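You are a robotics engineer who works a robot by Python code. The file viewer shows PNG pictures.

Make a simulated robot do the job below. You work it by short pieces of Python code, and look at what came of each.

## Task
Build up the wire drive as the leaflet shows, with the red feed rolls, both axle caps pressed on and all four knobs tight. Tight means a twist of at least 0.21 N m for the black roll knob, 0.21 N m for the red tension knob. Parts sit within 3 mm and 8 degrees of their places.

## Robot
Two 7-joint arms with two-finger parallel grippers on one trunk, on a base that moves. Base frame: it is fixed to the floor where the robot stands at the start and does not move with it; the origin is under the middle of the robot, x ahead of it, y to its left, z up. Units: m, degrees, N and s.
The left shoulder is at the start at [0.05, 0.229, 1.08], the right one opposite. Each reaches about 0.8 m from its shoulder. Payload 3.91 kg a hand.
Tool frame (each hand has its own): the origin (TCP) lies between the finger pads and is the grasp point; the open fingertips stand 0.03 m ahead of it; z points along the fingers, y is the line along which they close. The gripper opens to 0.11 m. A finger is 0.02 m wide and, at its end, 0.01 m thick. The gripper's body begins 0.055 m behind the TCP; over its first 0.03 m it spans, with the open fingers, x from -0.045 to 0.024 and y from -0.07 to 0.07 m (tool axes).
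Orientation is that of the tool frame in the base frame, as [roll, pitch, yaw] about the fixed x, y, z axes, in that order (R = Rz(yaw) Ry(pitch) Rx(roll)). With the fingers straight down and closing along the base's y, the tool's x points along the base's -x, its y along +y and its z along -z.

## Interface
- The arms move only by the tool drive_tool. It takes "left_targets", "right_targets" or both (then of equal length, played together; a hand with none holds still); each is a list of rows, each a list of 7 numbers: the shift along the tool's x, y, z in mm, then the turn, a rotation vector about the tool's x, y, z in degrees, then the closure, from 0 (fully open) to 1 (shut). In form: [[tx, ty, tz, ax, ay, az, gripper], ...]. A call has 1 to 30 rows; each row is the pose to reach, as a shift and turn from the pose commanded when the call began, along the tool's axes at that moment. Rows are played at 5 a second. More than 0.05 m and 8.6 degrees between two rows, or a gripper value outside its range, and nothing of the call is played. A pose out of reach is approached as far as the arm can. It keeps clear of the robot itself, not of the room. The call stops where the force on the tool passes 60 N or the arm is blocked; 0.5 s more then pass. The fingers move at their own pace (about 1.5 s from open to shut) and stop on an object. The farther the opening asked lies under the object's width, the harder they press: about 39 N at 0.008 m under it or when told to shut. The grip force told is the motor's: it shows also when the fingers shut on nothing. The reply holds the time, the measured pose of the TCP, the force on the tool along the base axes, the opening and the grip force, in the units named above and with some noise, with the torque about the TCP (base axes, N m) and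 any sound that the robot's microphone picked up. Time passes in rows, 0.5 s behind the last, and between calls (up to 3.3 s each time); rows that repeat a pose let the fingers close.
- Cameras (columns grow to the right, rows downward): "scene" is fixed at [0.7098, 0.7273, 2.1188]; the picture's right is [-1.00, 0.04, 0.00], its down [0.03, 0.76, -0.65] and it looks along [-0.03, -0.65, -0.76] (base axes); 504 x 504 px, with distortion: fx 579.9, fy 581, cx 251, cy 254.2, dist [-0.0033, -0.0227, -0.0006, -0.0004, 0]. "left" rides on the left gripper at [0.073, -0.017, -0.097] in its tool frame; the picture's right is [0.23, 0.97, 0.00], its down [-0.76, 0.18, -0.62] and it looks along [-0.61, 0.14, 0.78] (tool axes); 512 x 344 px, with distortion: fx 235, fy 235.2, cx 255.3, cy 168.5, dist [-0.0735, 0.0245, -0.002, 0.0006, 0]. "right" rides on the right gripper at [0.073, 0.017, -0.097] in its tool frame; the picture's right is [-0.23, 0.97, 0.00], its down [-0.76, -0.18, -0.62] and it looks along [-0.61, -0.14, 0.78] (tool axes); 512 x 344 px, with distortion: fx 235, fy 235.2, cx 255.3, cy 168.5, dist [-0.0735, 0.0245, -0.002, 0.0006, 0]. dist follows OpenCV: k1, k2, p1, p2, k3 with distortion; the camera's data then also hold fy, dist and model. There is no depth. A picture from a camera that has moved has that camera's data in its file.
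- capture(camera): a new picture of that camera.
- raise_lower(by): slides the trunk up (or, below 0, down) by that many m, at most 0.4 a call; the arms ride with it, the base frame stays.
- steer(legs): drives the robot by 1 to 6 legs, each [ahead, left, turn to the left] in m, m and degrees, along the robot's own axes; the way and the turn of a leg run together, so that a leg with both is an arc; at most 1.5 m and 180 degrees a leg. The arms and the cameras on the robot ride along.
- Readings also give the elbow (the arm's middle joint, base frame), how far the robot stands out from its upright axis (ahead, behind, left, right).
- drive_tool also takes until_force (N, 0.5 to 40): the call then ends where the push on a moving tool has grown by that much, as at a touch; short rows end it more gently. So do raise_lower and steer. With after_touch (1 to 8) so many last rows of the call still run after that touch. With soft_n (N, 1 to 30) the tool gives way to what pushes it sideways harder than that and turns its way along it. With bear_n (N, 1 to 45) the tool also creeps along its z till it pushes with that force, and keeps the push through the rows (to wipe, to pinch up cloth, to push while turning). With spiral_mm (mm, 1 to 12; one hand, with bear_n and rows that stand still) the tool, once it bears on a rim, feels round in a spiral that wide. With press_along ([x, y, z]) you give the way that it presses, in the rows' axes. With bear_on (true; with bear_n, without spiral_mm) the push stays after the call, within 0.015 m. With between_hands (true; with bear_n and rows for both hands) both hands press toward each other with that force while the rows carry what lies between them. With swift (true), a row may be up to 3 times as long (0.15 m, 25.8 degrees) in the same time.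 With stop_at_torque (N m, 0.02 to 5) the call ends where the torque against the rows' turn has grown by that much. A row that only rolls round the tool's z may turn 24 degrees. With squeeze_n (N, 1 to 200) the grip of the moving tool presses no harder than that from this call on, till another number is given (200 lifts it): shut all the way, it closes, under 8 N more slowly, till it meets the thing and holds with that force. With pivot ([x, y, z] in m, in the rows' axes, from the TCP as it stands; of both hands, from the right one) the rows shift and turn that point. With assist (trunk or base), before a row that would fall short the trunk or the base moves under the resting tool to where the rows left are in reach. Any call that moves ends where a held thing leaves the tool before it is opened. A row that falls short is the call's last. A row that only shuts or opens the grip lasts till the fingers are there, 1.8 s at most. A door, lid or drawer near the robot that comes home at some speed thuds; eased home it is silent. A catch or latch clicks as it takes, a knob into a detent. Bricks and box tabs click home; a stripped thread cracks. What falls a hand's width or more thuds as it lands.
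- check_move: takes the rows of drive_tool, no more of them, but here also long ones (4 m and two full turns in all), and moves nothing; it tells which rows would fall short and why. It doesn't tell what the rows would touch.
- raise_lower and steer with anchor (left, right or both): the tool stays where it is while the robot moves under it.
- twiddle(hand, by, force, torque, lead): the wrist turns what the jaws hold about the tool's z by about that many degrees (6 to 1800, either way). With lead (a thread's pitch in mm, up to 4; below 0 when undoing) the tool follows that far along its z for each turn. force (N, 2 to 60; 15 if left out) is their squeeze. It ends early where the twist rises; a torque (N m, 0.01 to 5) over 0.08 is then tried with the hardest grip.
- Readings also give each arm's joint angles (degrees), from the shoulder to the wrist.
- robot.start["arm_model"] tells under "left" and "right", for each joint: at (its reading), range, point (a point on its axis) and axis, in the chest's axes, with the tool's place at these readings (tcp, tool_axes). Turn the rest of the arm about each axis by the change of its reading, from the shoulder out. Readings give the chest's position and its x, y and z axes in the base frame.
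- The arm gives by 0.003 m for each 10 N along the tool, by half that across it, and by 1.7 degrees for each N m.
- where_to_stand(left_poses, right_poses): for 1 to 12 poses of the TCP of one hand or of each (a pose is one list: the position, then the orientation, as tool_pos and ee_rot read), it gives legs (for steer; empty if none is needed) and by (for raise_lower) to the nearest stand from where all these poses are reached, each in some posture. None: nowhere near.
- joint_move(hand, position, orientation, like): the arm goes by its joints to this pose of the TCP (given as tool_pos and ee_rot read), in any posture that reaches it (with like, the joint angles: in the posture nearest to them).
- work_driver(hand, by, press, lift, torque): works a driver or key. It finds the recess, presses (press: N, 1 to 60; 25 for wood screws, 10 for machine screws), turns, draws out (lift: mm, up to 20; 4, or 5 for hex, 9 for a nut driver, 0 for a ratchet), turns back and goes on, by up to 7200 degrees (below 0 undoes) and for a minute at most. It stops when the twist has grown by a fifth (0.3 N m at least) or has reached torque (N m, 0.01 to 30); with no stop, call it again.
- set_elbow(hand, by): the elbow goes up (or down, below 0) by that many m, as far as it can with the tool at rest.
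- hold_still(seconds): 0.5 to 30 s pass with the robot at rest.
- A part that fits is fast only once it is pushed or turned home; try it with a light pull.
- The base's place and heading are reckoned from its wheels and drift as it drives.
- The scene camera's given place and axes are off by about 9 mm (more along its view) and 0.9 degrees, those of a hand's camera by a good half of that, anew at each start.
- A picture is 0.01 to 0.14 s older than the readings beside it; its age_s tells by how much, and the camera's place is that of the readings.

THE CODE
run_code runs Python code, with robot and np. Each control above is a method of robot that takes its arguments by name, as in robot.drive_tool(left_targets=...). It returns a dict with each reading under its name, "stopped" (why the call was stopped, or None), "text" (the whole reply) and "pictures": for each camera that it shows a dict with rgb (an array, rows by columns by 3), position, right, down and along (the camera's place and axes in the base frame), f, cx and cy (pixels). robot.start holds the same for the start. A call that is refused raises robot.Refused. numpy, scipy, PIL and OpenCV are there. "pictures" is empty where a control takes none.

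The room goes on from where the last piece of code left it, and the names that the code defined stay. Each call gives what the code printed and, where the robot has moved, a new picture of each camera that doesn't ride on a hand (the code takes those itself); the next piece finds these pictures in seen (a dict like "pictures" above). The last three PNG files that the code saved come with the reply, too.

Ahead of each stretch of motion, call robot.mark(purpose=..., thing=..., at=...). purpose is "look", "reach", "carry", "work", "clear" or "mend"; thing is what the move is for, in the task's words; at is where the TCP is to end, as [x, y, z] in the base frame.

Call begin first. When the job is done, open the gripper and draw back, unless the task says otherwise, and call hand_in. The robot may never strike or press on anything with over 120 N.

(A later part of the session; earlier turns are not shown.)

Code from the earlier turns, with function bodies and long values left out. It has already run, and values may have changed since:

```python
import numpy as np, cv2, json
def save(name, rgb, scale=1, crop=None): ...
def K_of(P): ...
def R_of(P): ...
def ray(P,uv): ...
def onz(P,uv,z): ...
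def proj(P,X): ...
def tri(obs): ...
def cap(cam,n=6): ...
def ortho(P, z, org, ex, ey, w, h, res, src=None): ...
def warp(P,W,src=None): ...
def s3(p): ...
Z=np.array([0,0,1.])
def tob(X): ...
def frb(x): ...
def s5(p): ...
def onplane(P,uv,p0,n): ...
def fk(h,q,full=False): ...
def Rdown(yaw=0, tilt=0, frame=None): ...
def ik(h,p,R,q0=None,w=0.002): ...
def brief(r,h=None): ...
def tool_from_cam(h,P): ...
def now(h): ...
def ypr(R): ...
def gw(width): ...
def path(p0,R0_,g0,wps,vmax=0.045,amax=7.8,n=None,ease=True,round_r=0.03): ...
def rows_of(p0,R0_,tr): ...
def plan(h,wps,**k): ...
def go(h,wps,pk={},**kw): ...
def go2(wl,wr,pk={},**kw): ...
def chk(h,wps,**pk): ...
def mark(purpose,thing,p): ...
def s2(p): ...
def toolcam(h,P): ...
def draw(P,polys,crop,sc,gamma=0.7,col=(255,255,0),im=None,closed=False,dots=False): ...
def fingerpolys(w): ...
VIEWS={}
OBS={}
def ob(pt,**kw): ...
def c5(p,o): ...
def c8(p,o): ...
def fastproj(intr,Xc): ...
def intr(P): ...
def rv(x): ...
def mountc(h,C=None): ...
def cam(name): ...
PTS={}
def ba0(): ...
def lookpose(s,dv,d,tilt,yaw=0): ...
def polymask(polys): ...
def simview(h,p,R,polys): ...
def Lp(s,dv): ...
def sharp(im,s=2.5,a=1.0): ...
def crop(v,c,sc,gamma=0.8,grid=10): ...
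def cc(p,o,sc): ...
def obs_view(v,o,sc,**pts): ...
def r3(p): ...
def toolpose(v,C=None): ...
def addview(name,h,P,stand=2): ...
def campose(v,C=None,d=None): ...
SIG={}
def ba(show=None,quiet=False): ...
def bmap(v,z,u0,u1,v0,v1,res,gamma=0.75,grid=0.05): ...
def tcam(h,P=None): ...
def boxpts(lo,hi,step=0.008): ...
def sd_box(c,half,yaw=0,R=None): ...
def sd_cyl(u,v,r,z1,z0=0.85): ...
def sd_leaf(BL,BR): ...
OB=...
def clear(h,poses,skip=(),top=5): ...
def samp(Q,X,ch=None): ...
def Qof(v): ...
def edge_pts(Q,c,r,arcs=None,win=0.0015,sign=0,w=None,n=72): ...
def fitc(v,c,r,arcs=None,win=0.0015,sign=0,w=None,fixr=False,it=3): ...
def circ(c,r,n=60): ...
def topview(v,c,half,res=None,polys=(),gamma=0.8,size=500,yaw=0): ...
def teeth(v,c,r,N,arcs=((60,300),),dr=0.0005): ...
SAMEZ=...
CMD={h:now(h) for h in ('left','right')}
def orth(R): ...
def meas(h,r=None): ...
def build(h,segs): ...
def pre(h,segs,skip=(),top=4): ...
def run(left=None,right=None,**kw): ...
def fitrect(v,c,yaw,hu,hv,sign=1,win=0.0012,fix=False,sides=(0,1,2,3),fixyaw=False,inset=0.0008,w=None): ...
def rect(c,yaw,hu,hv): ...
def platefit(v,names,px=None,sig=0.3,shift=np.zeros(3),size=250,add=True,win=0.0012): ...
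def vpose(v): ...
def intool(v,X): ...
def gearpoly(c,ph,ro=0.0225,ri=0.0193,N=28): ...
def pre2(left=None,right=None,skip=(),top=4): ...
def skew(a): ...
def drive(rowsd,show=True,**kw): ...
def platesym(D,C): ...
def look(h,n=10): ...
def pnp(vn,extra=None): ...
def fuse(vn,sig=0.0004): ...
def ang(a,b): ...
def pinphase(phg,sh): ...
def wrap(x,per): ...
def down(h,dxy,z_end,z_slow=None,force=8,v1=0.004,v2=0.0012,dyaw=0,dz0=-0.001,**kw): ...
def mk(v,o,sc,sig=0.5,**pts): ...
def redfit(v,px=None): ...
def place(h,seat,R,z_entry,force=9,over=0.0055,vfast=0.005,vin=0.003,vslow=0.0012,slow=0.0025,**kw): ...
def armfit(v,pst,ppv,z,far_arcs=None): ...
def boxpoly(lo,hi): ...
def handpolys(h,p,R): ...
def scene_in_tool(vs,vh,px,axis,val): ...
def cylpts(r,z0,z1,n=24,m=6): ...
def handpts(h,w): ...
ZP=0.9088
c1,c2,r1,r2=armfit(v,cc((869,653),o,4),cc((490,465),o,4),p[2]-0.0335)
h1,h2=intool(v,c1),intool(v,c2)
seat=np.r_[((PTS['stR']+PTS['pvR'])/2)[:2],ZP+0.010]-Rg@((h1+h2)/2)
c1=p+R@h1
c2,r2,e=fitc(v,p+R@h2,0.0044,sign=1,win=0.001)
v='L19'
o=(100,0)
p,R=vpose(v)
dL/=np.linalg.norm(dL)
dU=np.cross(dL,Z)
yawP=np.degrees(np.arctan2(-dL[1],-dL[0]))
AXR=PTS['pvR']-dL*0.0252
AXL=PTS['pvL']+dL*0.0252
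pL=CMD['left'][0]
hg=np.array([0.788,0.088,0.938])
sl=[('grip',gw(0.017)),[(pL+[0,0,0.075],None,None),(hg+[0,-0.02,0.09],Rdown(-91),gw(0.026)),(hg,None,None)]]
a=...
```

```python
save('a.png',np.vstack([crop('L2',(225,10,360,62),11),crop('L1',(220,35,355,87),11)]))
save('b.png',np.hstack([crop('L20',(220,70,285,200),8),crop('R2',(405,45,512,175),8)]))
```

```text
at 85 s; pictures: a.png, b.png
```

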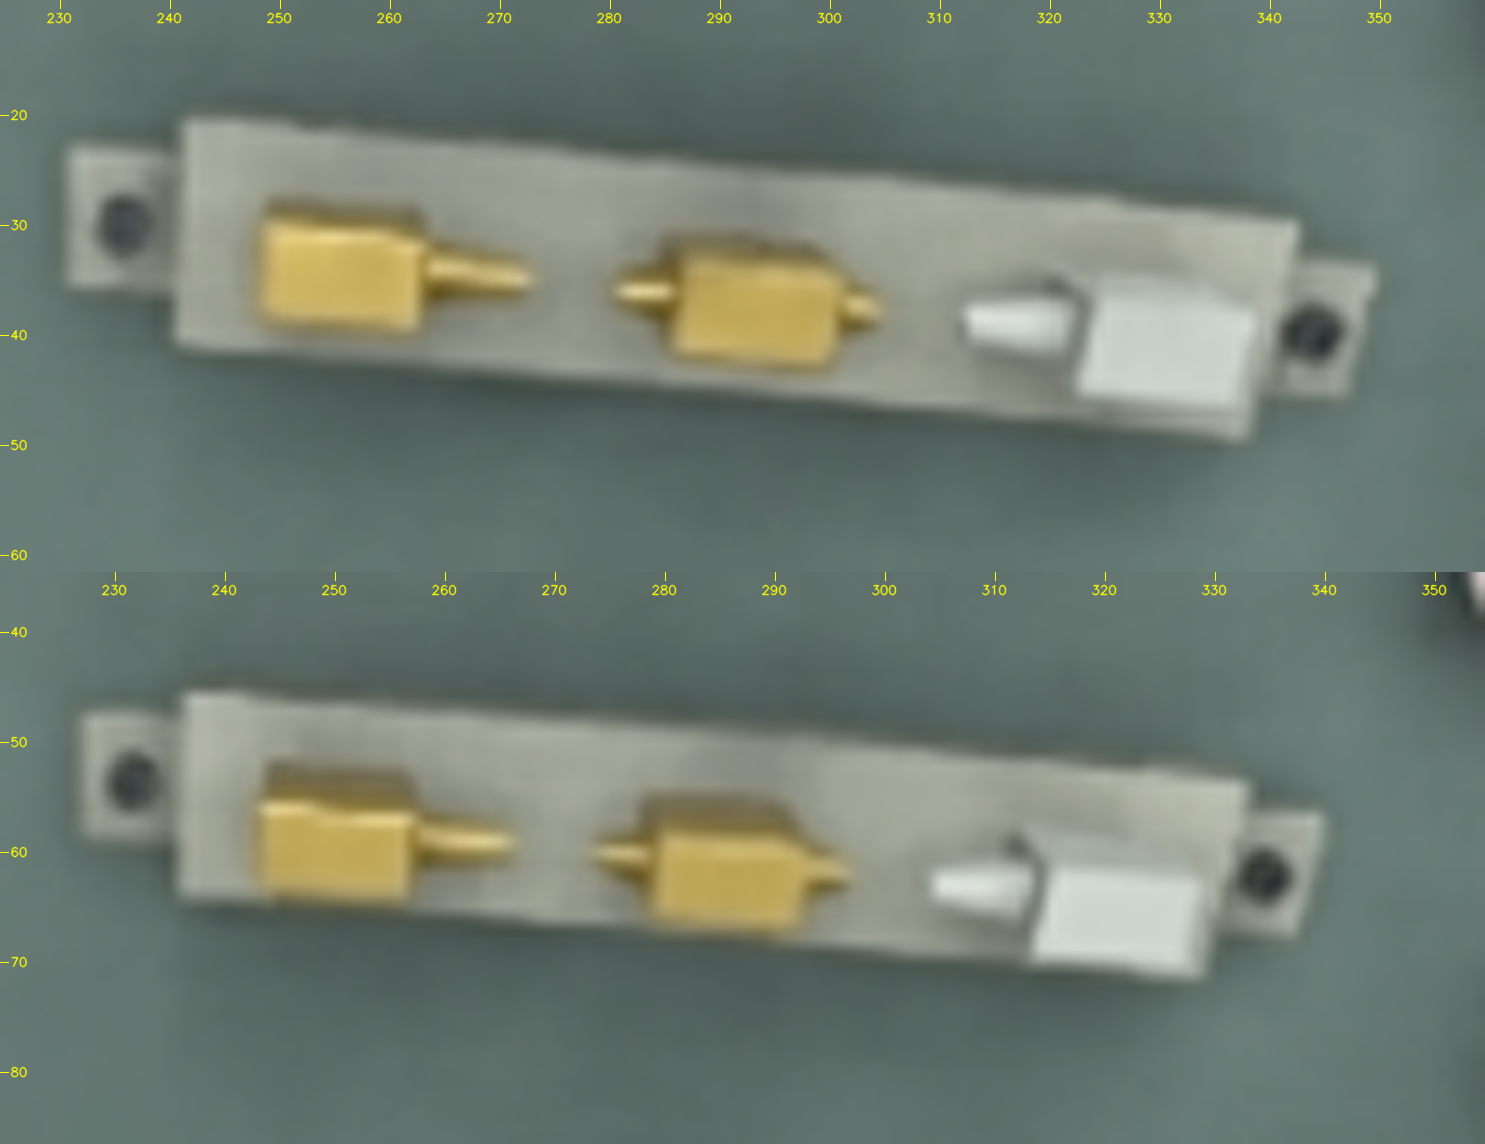

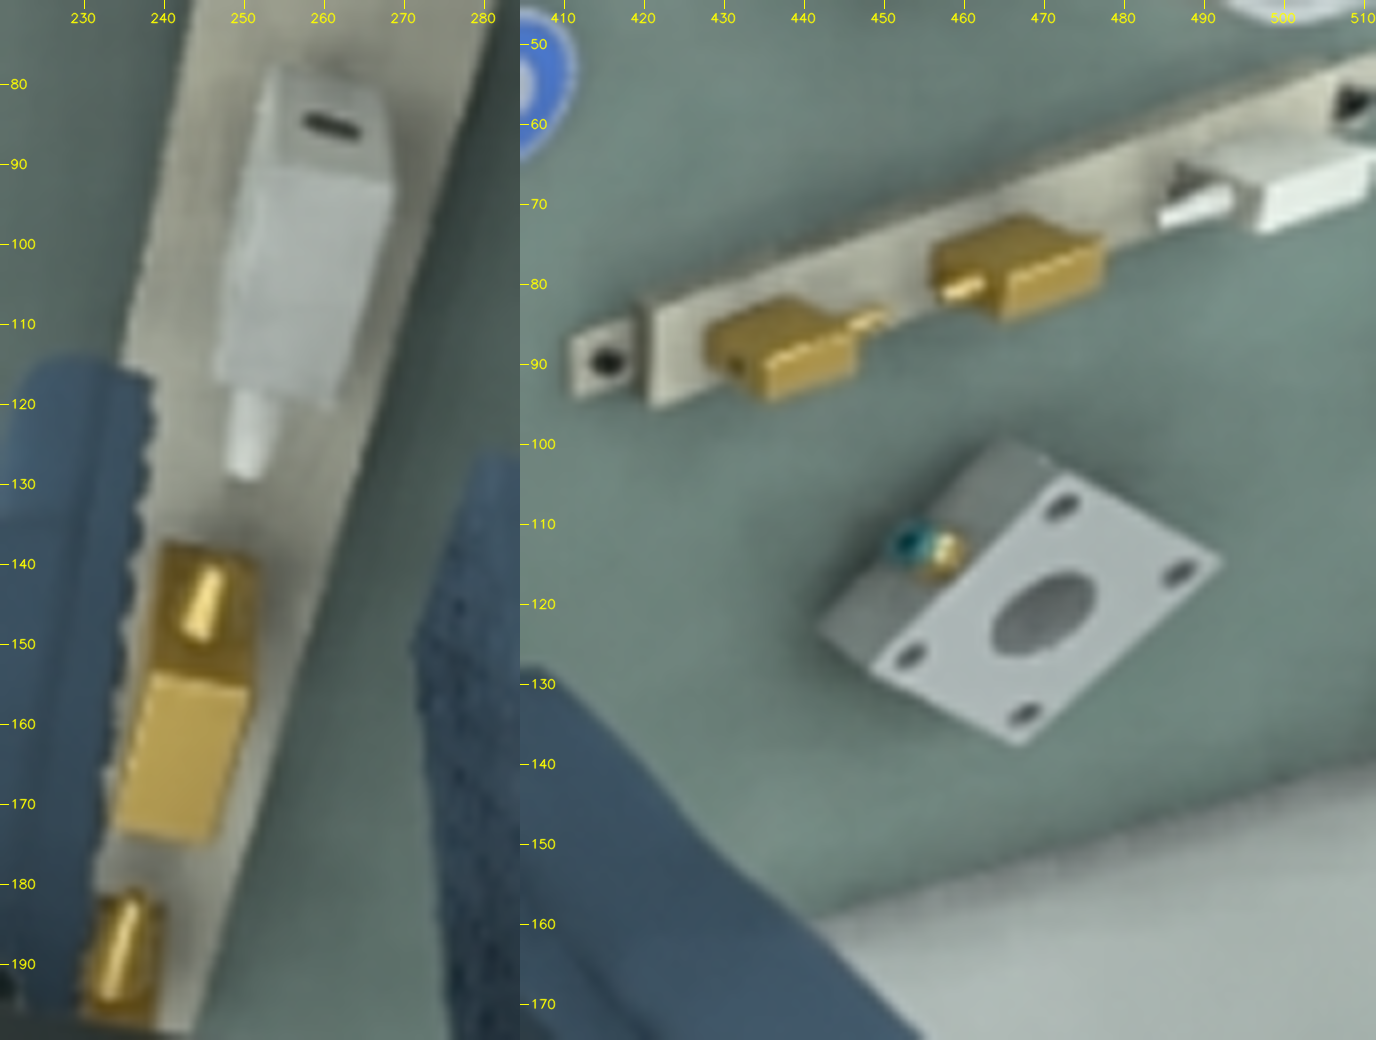

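```python
obs_view('L2',(225,10),11,wnr=(1094,302),wnl=(1257,314),wfl=(1240,404),wfr=(1076,394),cnr=(680,268),cnl=(843,279),cfl=(833,368),cfr=(671,354),onr=(263,224),onl=(428,238),ofl=(420,332),ofr=(258,318),knr=(182,119),knl=(1300,219),kfl=(1250,440),kfr=(174,345),rackL=(1313,334),rackR=(124,226))
obs_view('L20',(220,70),8,wnl=(243,165),wfl=(394,181),wfr=(337,405),wnr=(213,380),cnl=(150,671),cfl=(249,687),cfr=(210,845),cnr=(113,830))
obs_view('L20',(100,0),4,knl=(587,238),kfl=(729,270),rackL=(670,204),cyl=(1046,669))
obs_view('R2',(405,45),8,onr=(237,366),onl=(337,337),ofl=(340,372),ofr=(247,402),cnr=(479,276),cnl=(581,240),cfl=(584,277),cfr=(484,322),wnr=(739,186),wfr=(736,233),knr=(131,308),kfr=(131,408),rackR=(88,361),cyl=(524,613))
for g in 'wco':
    for k in ('nl','fl','fr','nr'): SAMEZ.append((g+k,'cnl')) if g+k!='cnl' else None
for k in ('nl','fl','fr'): SAMEZ.append(('k'+k,'knr'))
ba(show=['wnl','wfl','wfr','wnr','cnl','cfl','cfr','cnr','onl','ofl','ofr','onr','knl','kfl','knr','kfr','rackL','slotL','slotC','slotR'],quiet=True); print((VIEWS['L20']['d'][:3]*1000).round(1))
```

```text
rms 0.51 max 3.7
scene [ 33.  -10.4 -13.2] [ 0.23 -0.31  0.76] +- [4.4 2.5 4.3] [0.16 0.15 0.09]
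left [  2.6  -1.2 -10.5] [ 0.58  0.25 -0.72] +- [0.5 0.4 0.5] [0.15 0.12 0.08]
right [ 1.  -3.8  4.5] [ 0.15 -0.49 -0.41] +- [0.4 0.4 0.4] [0.15 0.15 0.1 ]
rackL [0.7869 0.1315 0.8534] [0.7 0.7 1. ] 
slotL [ 0.6536 -0.1554  0.9094] [0.4 0.4 0.7] 
slotC [ 0.6527 -0.2332  0.9092] [0.4 0.4 0.7] 
slotR [ 0.6518 -0.3111  0.9095] [0.5 0.5 0.8] 
wnr [0.7807 0.0895 0.8866] [0.7 0.7 1. ] 
wnl [0.7791 0.1104 0.8869] [0.7 0.7 1. ] {'L2': [-0.4, -1.3]}
wfl [0.792  0.1118 0.8868] [0.7 0.7 1. ] 
wfr [0.7923 0.0898 0.8867] [0.7 0.7 1. ] 
cnr [0.7806 0.0343 0.8866] [0.7 0.7 1. ] 
cnl [0.7807 0.0561 0.8868] [0.7 0.7 1. ] 
cfl [0.7911 0.0568 0.8869] [0.7 0.7 1. ] 
cfr [0.7914 0.0349 0.8868] [0.7 0.7 1. ] 
onr [ 0.78   -0.0209  0.8867] [0.9 1.3 1. ] 
onl [0.7803 0.0013 0.8868] [1.  0.8 1. ] 
ofl [0.7913 0.0017 0.8868] [0.9 0.9 1. ] 
ofr [ 0.7909 -0.0199  0.8868] [0.8 0.8 1. ] 
knr [ 0.7709 -0.0323  0.859 ] [0.8 0.8 1.3] 
knl [0.7726 0.1233 0.859 ] [0.7 0.7 1.4] 
kfl [0.8006 0.1237 0.859 ] [0.7 0.7 1.4] 
kfr [ 0.7993 -0.0326  0.859 ] [0.9 0.8 1.4] 
[0.9 0.7 0.1]
at 85 s; pictures: none, as the robot has not moved
```

```python
def refresh():
    global dL,dU,yawP,ZP,AXL,AXR
    dL=PTS['stL']-PTS['stR']; dL[2]=0; dL/=np.linalg.norm(dL); dU=np.cross(dL,Z); yawP=np.degrees(np.arctan2(-dL[1],-dL[0])); ZP=np.mean([PTS[n][2] for n in ('slotL','slotC','slotR')])
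    AXR=PTS['pvR']-dL*0.0252; AXL=PTS['pvL']+dL*0.0252; AXL[2]=AXR[2]=ZP+0.0305
    OB['armR']=sd_box(np.r_[(PTS['pvR']-dL*0.0397)[:2],ZP+0.005],[0.049,0.01,0.005],yawP); OB['armL']=sd_box(np.r_[(PTS['pvL']+dL*0.0397)[:2],ZP+0.005],[0.049,0.01,0.005],yawP)
    OB['axR']=sd_cyl(*AXR[:2],0.005,AXR[2]); OB['axL']=sd_cyl(*AXL[:2],0.005,AXL[2])
    for n,r_ in (('shL',.005),('shR',.005),('pin',.004),('pvL',.004),('pvR',.004),('stL',.004),('stR',.004)): OB[n]=sd_cyl(*PTS[n][:2],r_,PTS[n][2])
    OB['pinion']=sd_cyl(*PTS['pin'][:2],0.016,ZP+0.01); OB['hub']=sd_cyl(*PTS['pin'][:2],0.0098,ZP+0.018)
    OB['gearA']=sd_cyl(*PTS['shL'][:2],0.023,ZP+0.01); OB['gearB']=sd_cyl(*PTS['shR'][:2],0.023,ZP+0.01)
refresh()
v='L20'; fuse(v,0.0003); ZG=0.8868
cw,yw,hu,hv_,e=fitrect(v,np.mean([PTS['w'+k] for k in ('nl','fl','fr','nr')],0),-0.7,0.0057,0.011,sign=0,win=0.001); print(cw,yw,hu,hv_,e)
cc_,yw2,hu2,hv2,e=fitrect(v,np.mean([PTS['c'+k] for k in ('nl','fl','fr','nr')],0),-0.7,0.0055,0.011,sign=0,win=0.001); print(cc_,yw2,hu2,hv2,e)
save('b.png',np.hstack([topview(v,cw,0.025,polys=[rect(cw,yw,hu,hv_)]),topview(v,cc_,0.025,polys=[rect(cc_,yw2,hu2,hv2)])]))
yawK=np.degrees(np.arctan2(*(PTS['knr']+PTS['kfr']-PTS['knl']-PTS['kfl'])[1::-1])); print('rack yaw',yawK,'plate yaw',yawP)
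gp=cw-dL*0.007; gp[2]=ZG+0.018; hv=PTS['slotL']-dL*0.007; hv[2]=ZP+0.028+0.018+0.018
del OB['guides']
sl=[dict(wps=[(gp+[0,0,0.016],Rdown(yawK),gw(0.022)),(gp,None,gw(0.02))],vmax=0.015),('grip',1.0),dict(wps=[(gp+[0,0,0.016],None,None)],n=2,ease=False),[(gp+[0,0,0.10],None,None),(np.array([0.70,-0.10,1.035]),Rdown(yawP),None),(hv+[0,0,0.06],None,None),(hv,None,None)]]
print(gp,hv,clear('left',[(hv-[0,0,0.018],Rdown(yawP),gw(0.016))]))
pre2(sl)
```

```text
[0.78580978 0.10035747 0.88674928] 0.4408465465055628 0.006502947821773141 0.010864948106151497 0.13972268871576074
[0.78635735 0.04561496 0.88677118] -1.2105862757342742 0.005770231483751331 0.010707507279020739 0.10216202842317978
rack yaw -90.54899675677704 plate yaw -90.66433049605482
[0.78572862 0.09335794 0.9048    ] [ 0.65354639 -0.16236406  0.97337498] stL 3.0f, armL 6.0f, gearA 6.3f, plate 17.1f, axL 19.9f
19 rows; every row is in reach
   left 19 stL 8.3f, rack 12.8f, shL 21.9f, axL 22.1f
at 85 s; pictures: scene, b.png
```

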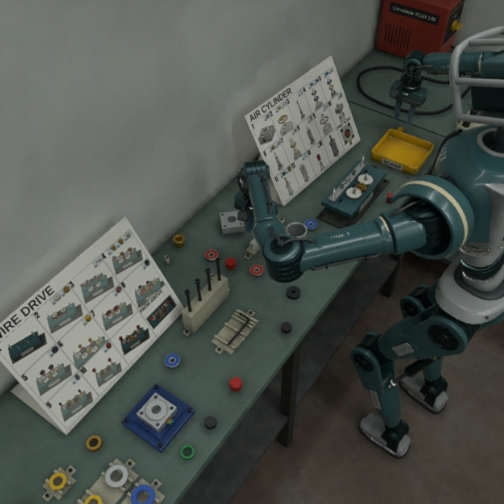

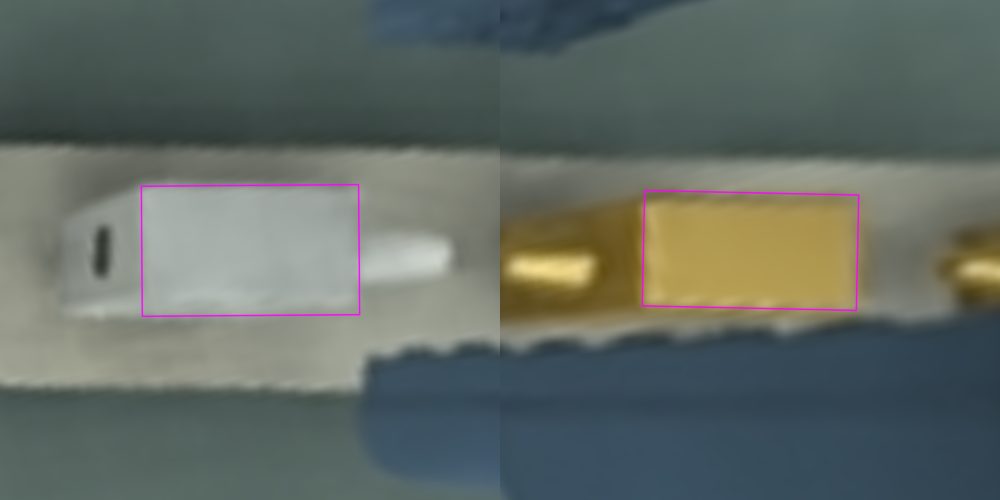

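```python
gp[0]=0.7866
sl=[dict(wps=[(gp+[0,0,0.016],Rdown(yawK),gw(0.022)),(gp,None,gw(0.02))],vmax=0.015),('grip',1.0),dict(wps=[(gp+[0,0,0.016],None,None)],n=2,ease=False),[(gp+[0,0,0.10],None,None),(np.array([0.70,-0.10,1.035]),Rdown(yawP),None),(hv+[0,0,0.06],None,None),(hv+[0,0,0.015],None,None)],dict(wps=[(hv,None,None)],n=2,ease=False)]
mark('carry','white wire guide',hv)
r=run(sl,squeeze_n=30); a=look('left'); save('a.png',crop(a,(100,0,420,220),4,grid=20)); save('b.png',crop(a,(225,70,295,170),10,grid=10))
```

```text
t 90.3 rows 20 stopped: None
   left [ 0.6526 -0.1639  0.9711] ypr -90.58 0.03 0.01 err [-1.5 -1.8 -2.1] [-0.01 -0.    0.12] F [-0.3 -0.2 -0.5] T [0.01 0.04 0.01] w 0.0109 ff 25.8 q [ 77  24 -82 108  79 -96   3]
view L21
at 90 s; pictures: scene, a.png, b.png
```

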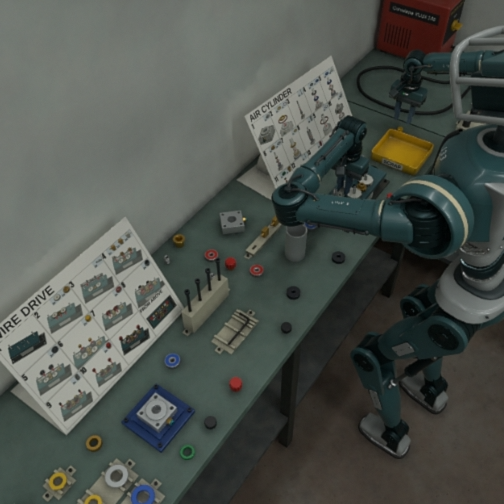

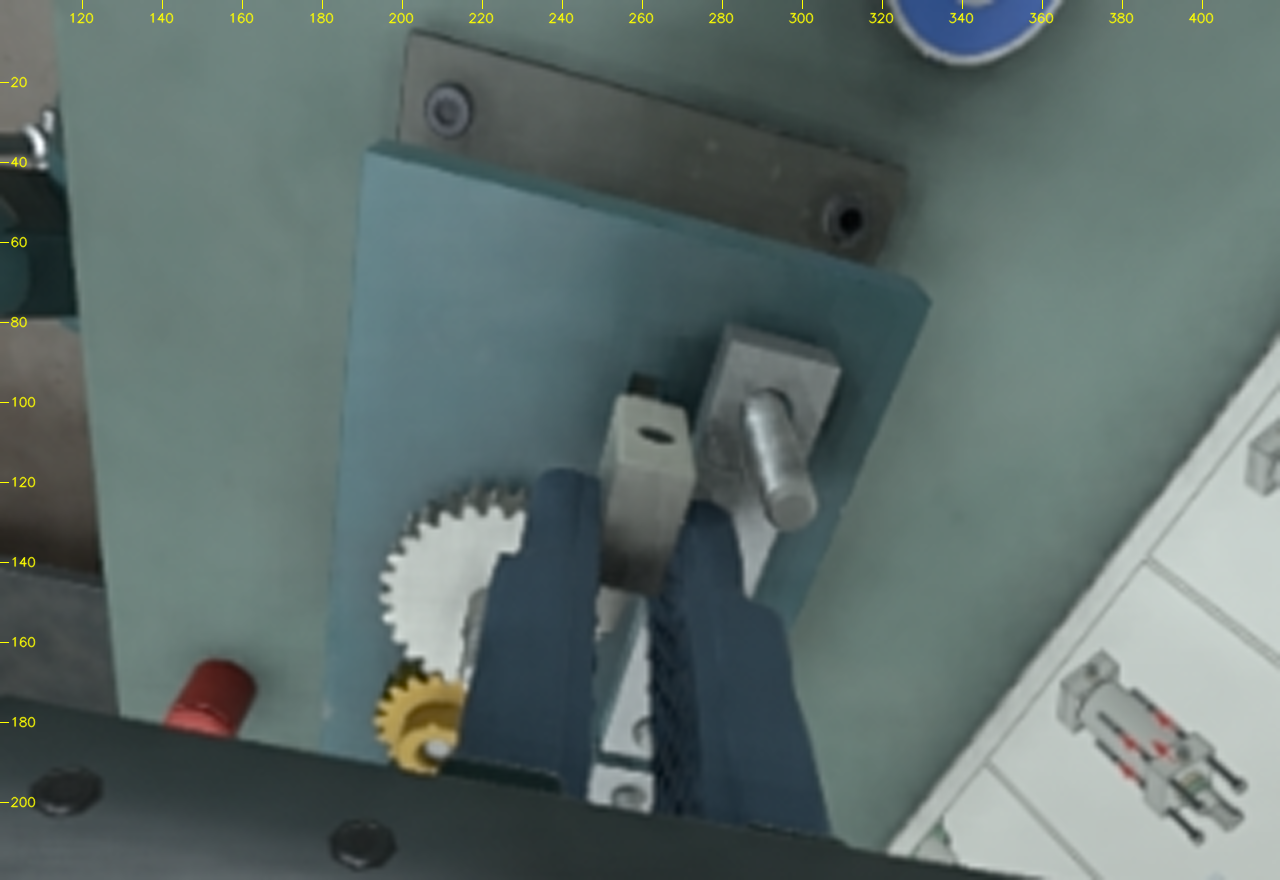

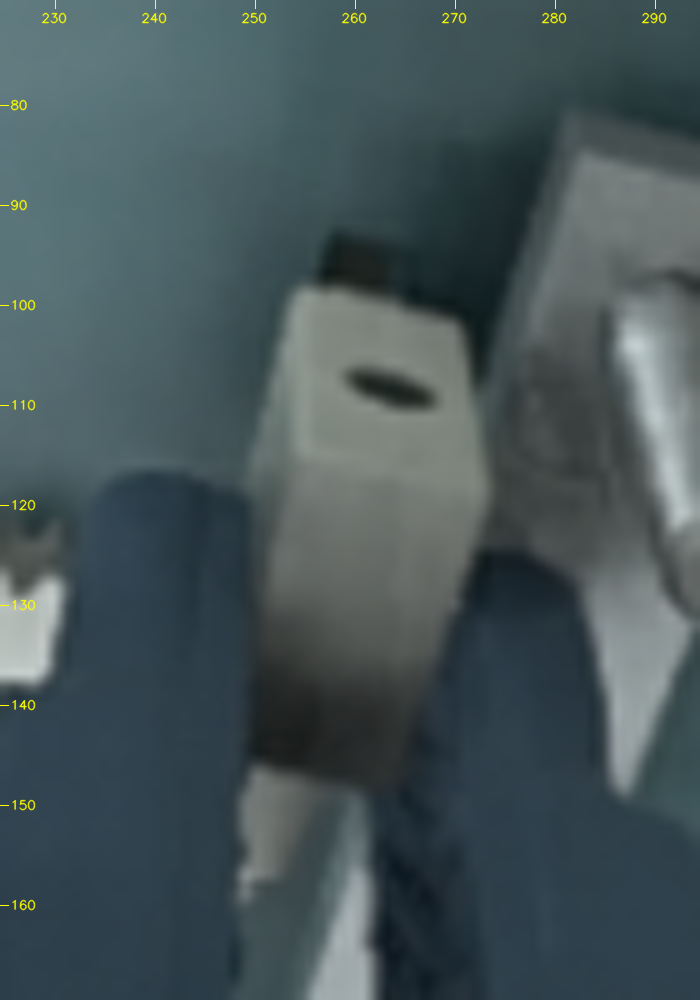

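```python
v='L21'; o=(100,0)
mk(v,o,4,stL=(793,511),plateFL=(448,110),pcFL=(367,151),pcBL=(932,301),lfA1=(1149,561),pin=(439,750),pvR=(627,800)); SIG[('pcFL',v)]=SIG[('pcBL',v)]=0.8
platefit(v,['stL'],{'stL':OBS['stL'][v]},win=0.0006,sig=0.4)
pnp(v); p,R=vpose(v); o2=(225,70)
def tp(v,px,zt):
    p,R=vpose(v); return R.T@(onplane(cam(v),px,p+R[:,2]*zt,R[:,2])-p)
for nm,q,zt in (('bot n',(297,284),0.046),('bot f',(463,318),0.046),('top n',(292,453),0.018),('top f',(488,482),0.018),('far n',(250,762),0.018),('far f',(398,792),0.018)): print(nm,(tp(v,cc(q,o2,10),zt)*1000).round(1))
sl_=PTS['slotL']
for q in ((330,231),(402,242)):
    X=onz(cam(v),cc(q,o2,10),ZP)-sl_; print('slot corner',round(X@dU*1000,2),round(X@dL*1000,2))
def boxlines(c,R,hx,hy,z0,z1):
    return [q@R.T+p_ for p_ in [c] for q in boxpoly([-hx,-hy,z0],[hx,hy,z1])]
save('a.png',draw(cam(v),boxlines(p+R@[0.007,0,0],R,0.011,0.006,0.018,0.046)+[rect(sl_,yawP+90,0.00333,0.00835)],(225,70,295,170),10))
```

```text
L21 stL [ 0.6741 -0.1452  0.9554] d [0.2 0.4] r 3.43 e 0.08
pnp L21 [ 0.  -0.4 -0.4] [ 0.15 -0.07  0.02] res 4.5 pose [ 0.6528 -0.1637  0.9716] cmd [ 0.6534 -0.1626  0.9727]
bot n [17.8 -5.6 46. ]
bot f [18.2  5.9 46. ]
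top n [18.6 -5.8 18. ]
top f [19.6  5.6 18. ]
far n [-2.5 -3.4 18. ]
far f [-2.4  6.2 18. ]
slot corner -3.51 7.94
slot corner 1.85 8.42
at 90 s; pictures: a.png
```

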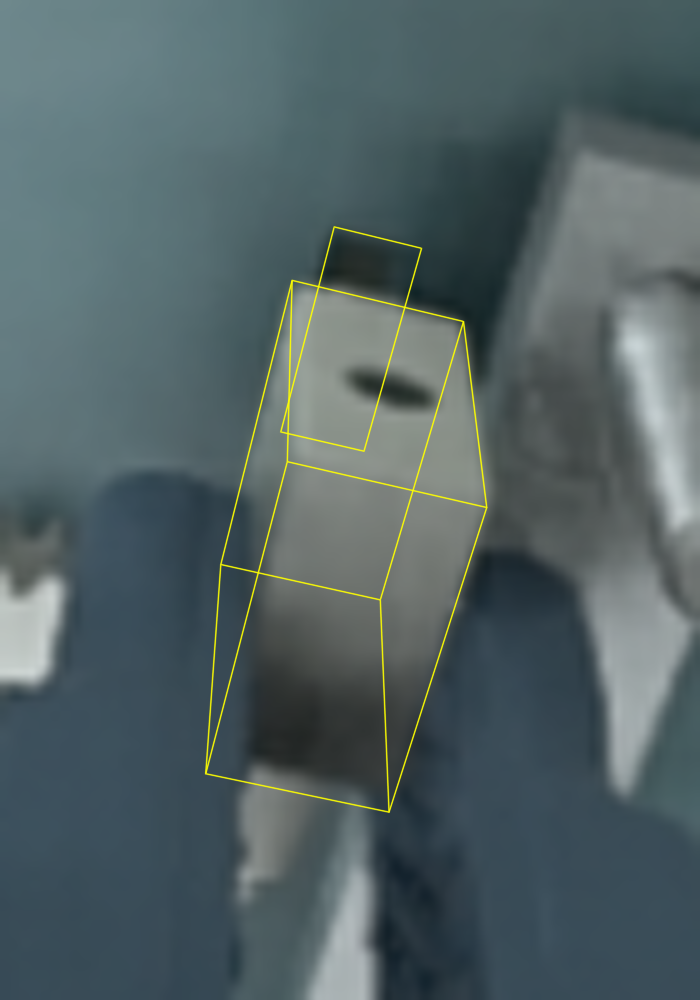

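```python
del OBS['pvR'][v]; pnp(v); p,R=vpose(v)
held=np.array([0.0073,0.0001,0.046]); fuse(v,0.0002)
Rg=Rdown(yawP); seat=np.r_[PTS['slotL'][:2],ZP]-Rg@held; print(seat,CMD['left'][0])
mark('carry','white wire guide',seat)
r=place('left',seat,Rg,0.9705,force=9,vin=0.002,over=0.0055)
a=look('left'); save('a.png',crop(a,(100,0,420,220),4,grid=20)); save('b.png',crop(a,(225,70,295,170),10,grid=10))
```

```text
pnp L21 [ 0.  -0.5 -0.8] [ 0.28 -0.08  0.01] res 1.9 pose [ 0.6528 -0.1639  0.9712] cmd [ 0.6534 -0.1626  0.9727]
[ 0.65344292 -0.16266288  0.95537498] [ 0.65285373 -0.16371833  0.97205862]
t 93.8 rows 15 stopped: stopped in row 15 (left hand): the force on the tool changed by as much as was asked; the commanded pose now lies on the row's line, as far along as the tool got
   left [ 0.6531 -0.1621  0.954 ] ypr -90.59 0.00 0.03 err [-0.5  0.3  0. ] [-0.   -0.02  0.12] F [ 0.1 -0.1  0.6] T [ 0.05  0.   -0.01] w 0.0109 ff 26.1 q [ 75  24 -83 108  77 -95   2]
view L22
at 94 s; pictures: scene, a.png, b.png
```

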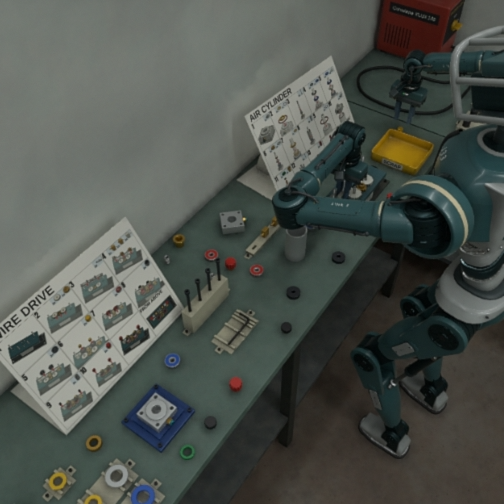

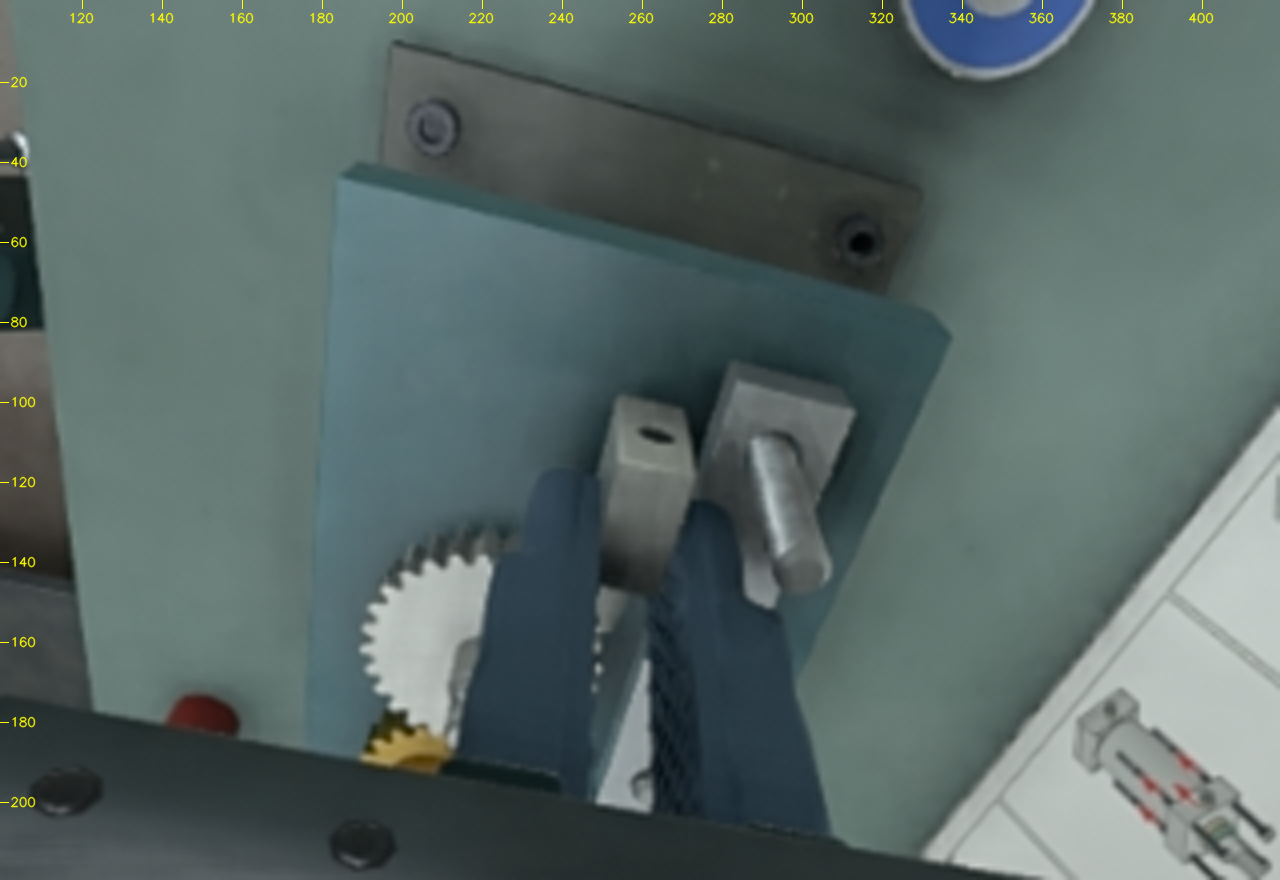

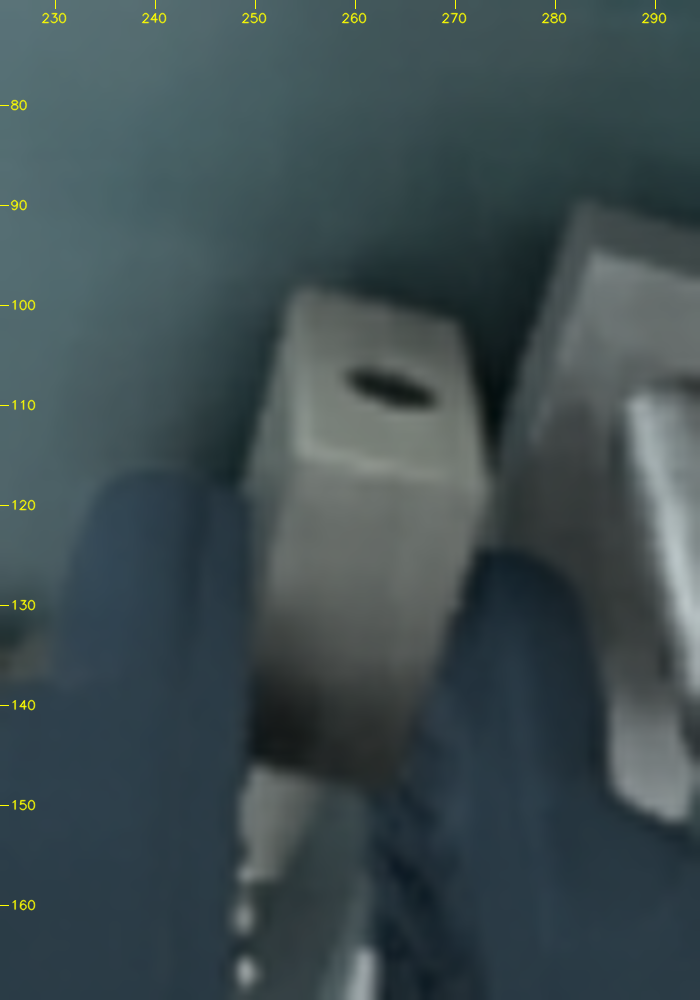

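```python
def guideOB(n,slot,noz):
    OB[n]=sd_box(np.r_[PTS[slot][:2],ZP+0.0135],[0.011,0.006,0.0135],yawP)
    for k,L in noz: OB[n+'n%d'%k]=sd_box(np.r_[(PTS[slot]+dL*k*(0.011+L/2))[:2],ZP+0.016],[L/2,0.003,0.003],yawP)
guideOB('gW','slotL',[(-1,0.016)])
pL=CMD['left'][0]; gp=np.array([0.7862,0.0456,0.886-0.008+0.03])
sl=[('grip',gw(0.017)),[(pL+[0,0,0.075],None,None),(gp+[0,-0.015,0.11],Rdown(yawK),gw(0.024)),(gp+[0,0,0.02],None,None)],dict(wps=[(gp,None,None)],n=2,ease=False)]
if pre2(sl,skip=('gW','gWn-1','plate')):
    mark('reach','middle brass wire guide',gp)
    r=run(sl); a=look('left'); save('a.png',crop(a,(100,0,480,220),4,grid=20)); save('b.png',crop(a,(225,90,295,190),10,grid=10))
```

```text
14 rows; every row is in reach
   left 14 stL 3.3f, armL 5.9f, gearA 6.2f, rack 16.0f
t 97.4 rows 14 stopped: None
   left [0.7877 0.0468 0.9081] ypr -90.79 -0.03 0.07 err [ 1.5  1.8 -0.2] [ 0.02 -0.04 -0.15] F [-0.6  0.3  0.4] T [ 0.02  0.   -0.01] w 0.0238 ff 0.1 q [ 68  51 -77  93  76 -86 -39]
view L23
at 97 s; pictures: scene, a.png, b.png
```

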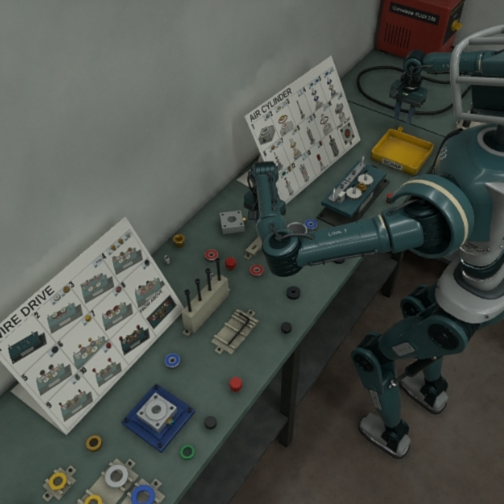

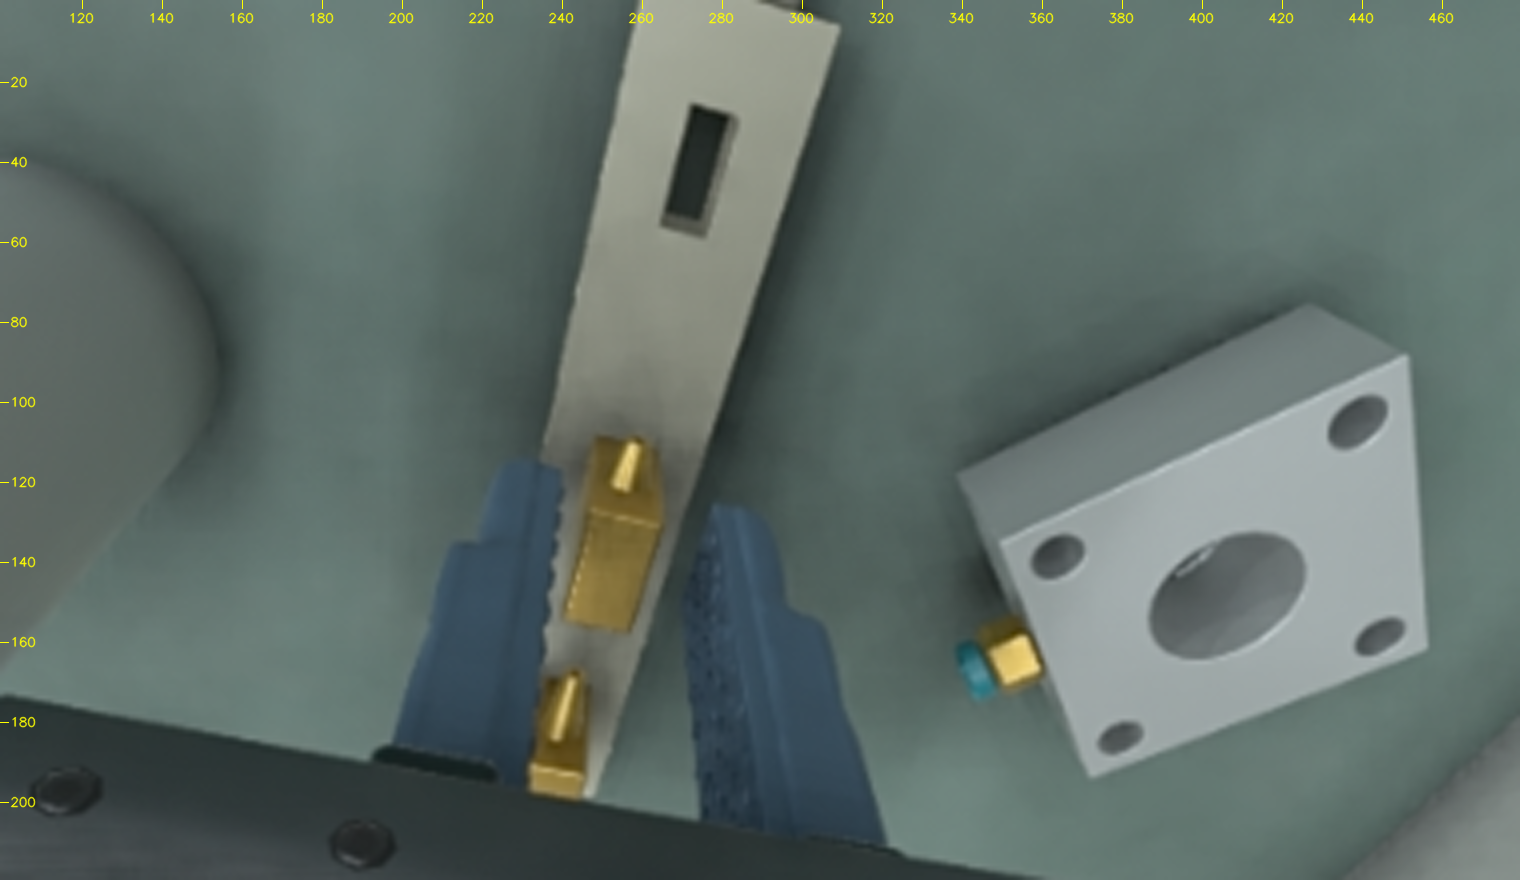

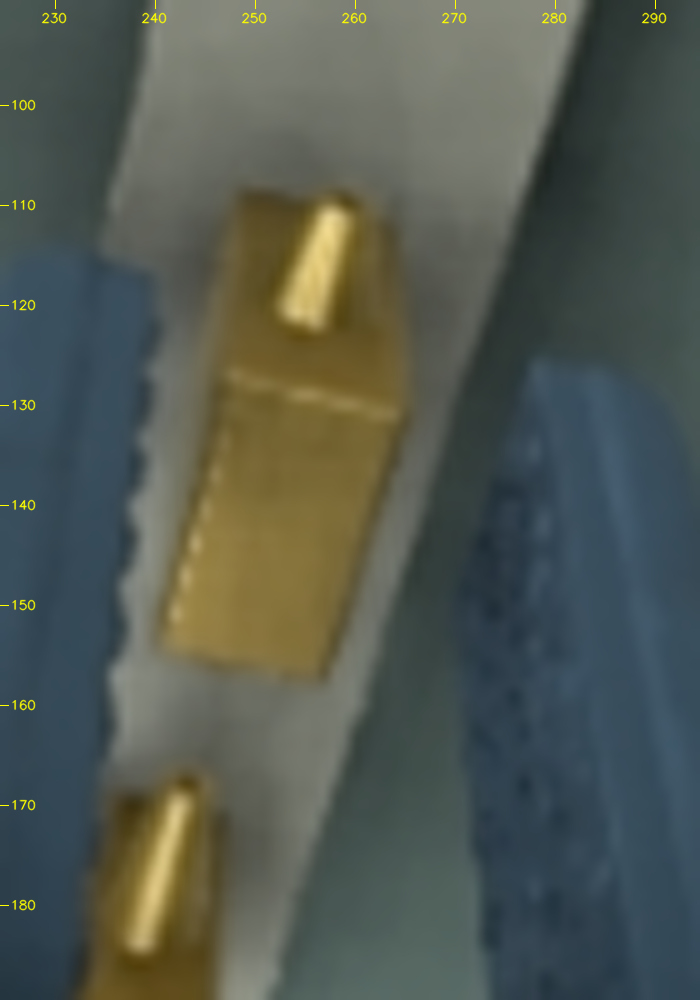

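```python
v='L23'; o2=(225,90)
mk(v,o2,10,cnl=(222,370),cfl=(410,412),cfr=(328,685),cnr=(162,652)); mk(v,(100,0),4,kfl=(841,25),cyl=(1228,596),onl=(530,762),ofl=(586,769))
mk(v,(100,0),4,cy1=(1358,422),cy2=(1058,557),cy3=(1121,738),cy4=(1380,637),sig=0.3); mk('L20',(100,0),4,cy1=(1126,545),cy2=(910,642),cy3=(978,774),cy4=(1171,697),sig=0.3)
mk('R2',(405,45),8,cy1=(659,572),cy2=(542,506),cy3=(390,656),cy4=(504,713))
for k in ('cy2','cy3','cy4'): SAMEZ.append((k,'cy1'))
ba(show=['cnl','cfl','cfr','cnr','onl','ofl','kfl','slotC'],quiet=True); refresh(); print((VIEWS[v]['d'][:3]*1000).round(1))
p,R=vpose(v); zt=p[2]-PTS['cnl'][2]; print('top at tool z',zt)
for nm,q,z_ in (('bot n',(238,186),zt+0.027),('bot f',(392,215),zt+0.027),('top n',(222,370),zt),('top f',(410,412),zt),('far n',(162,652),zt),('far f',(328,685),zt)): print(nm,(tp(v,cc(q,o2,10),z_)*1000).round(1))
cs,yw,hu,hv_,e=fitrect(v,onz(cam(v),cc((699,170),(100,0),4),PTS['kfl'][2]),-0.6,0.0035,0.0085,sign=1,win=0.001); print('rack slot',cs,yw,hu,hv_,e)
```

```text
rms 0.51 max 3.7
scene [ 32.9 -10.4 -13.4] [ 0.23 -0.31  0.76] +- [4.4 2.5 4.3] [0.16 0.15 0.09]
left [  2.7  -1.2 -10.4] [ 0.56  0.23 -0.72] +- [0.5 0.4 0.5] [0.14 0.12 0.08]
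right [ 1.  -3.7  4.5] [ 0.14 -0.5  -0.41] +- [0.4 0.4 0.4] [0.15 0.15 0.1 ]
slotC [ 0.6527 -0.2332  0.9093] [0.4 0.4 0.7] 
cnr [0.7804 0.0343 0.8867] [0.6 0.6 0.9] 
cnl [0.7801 0.0559 0.8869] [0.6 0.6 0.9] 
cfl [0.7913 0.0563 0.8871] [0.6 0.7 0.9] {'R2': [-0.6, 1.1]}
cfr [0.7914 0.0347 0.887 ] [0.6 0.6 0.9] 
onl [0.7801 0.0013 0.8868] [0.6 0.7 0.9] {'R2': [0.1, -1.0]}
ofl [0.7908 0.0019 0.8868] [0.6 0.8 0.9] 
kfl [0.8005 0.1233 0.8589] [0.6 0.6 1.3] 
[ 0.5  0.5 -0.2]
top at tool z 0.02088279477795396
bot n [ 8.9 -7.7 47.9]
bot f [ 9.4  3.4 47.9]
top n [ 8.8 -7.8 20.9]
top f [ 8.7  4.  20.9]
far n [-12.6  -7.2  20.9]
far f [-12.5   4.2  20.9]
rack slot [0.78625377 0.10024775 0.85894532] -0.8257064764679153 0.0037952215537520036 0.008785258422134377 0.03599228221167015
at 97 s; pictures: none, as the robot has not moved
```

```python
fuse(v,0.0002)
gp=np.mean([PTS['c'+k] for k in ('nl','fl','fr','nr')],0); gp[2]+=0.022; hv=PTS['slotC'].copy(); hv[2]=ZP+0.049+0.018
sl=[dict(wps=[(gp,Rdown(yawK),gw(0.019))],n=1,ease=False),('grip',1.0),dict(wps=[(gp+[0,0,0.016],None,None)],n=2,ease=False),[(gp+[0,0,0.10],None,None),(np.array([0.69,-0.15,1.04]),Rdown(yawP),None),(hv+[0,0,0.06],None,None),(hv+[0,0,0.015],None,None)],dict(wps=[(hv,None,None)],n=2,ease=False)]
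print(gp,hv,clear('left',[(hv-[0,0,0.018],Rdown(yawP),gw(0.016))]))
if pre2(sl):
    mark('carry','middle brass wire guide',hv)
    r=run(sl,squeeze_n=38); a=look('left'); save('a.png',crop(a,(100,0,420,220),4,grid=20)); save('b.png',crop(a,(225,80,295,180),10,grid=10))
```

```text
[0.78580946 0.0452833  0.90891282] [ 0.65267028 -0.23322286  0.97644539] hub 1.0f, pin 4.6f, pvR 4.9f, pvL 5.2f, armL 9.0f
18 rows; every row is in reach
   left 18 rack 16.9f, hub 19.9f, shR 23.0f, shL 23.0f
t 101.5 rows 18 stopped: None
   left [ 0.6524 -0.2347  0.9759] ypr -90.71 -0.07 0.02 err [-0.6 -0.9 -0.2] [ 0.04 -0.06  0.04] F [-0.   0.2 -0.3] T [-0.01  0.01  0.01] w 0.0111 ff 38.8 q [ 81  11 -85  97  82 -94   4]
view L24
at 102 s; pictures: scene, a.png, b.png
```

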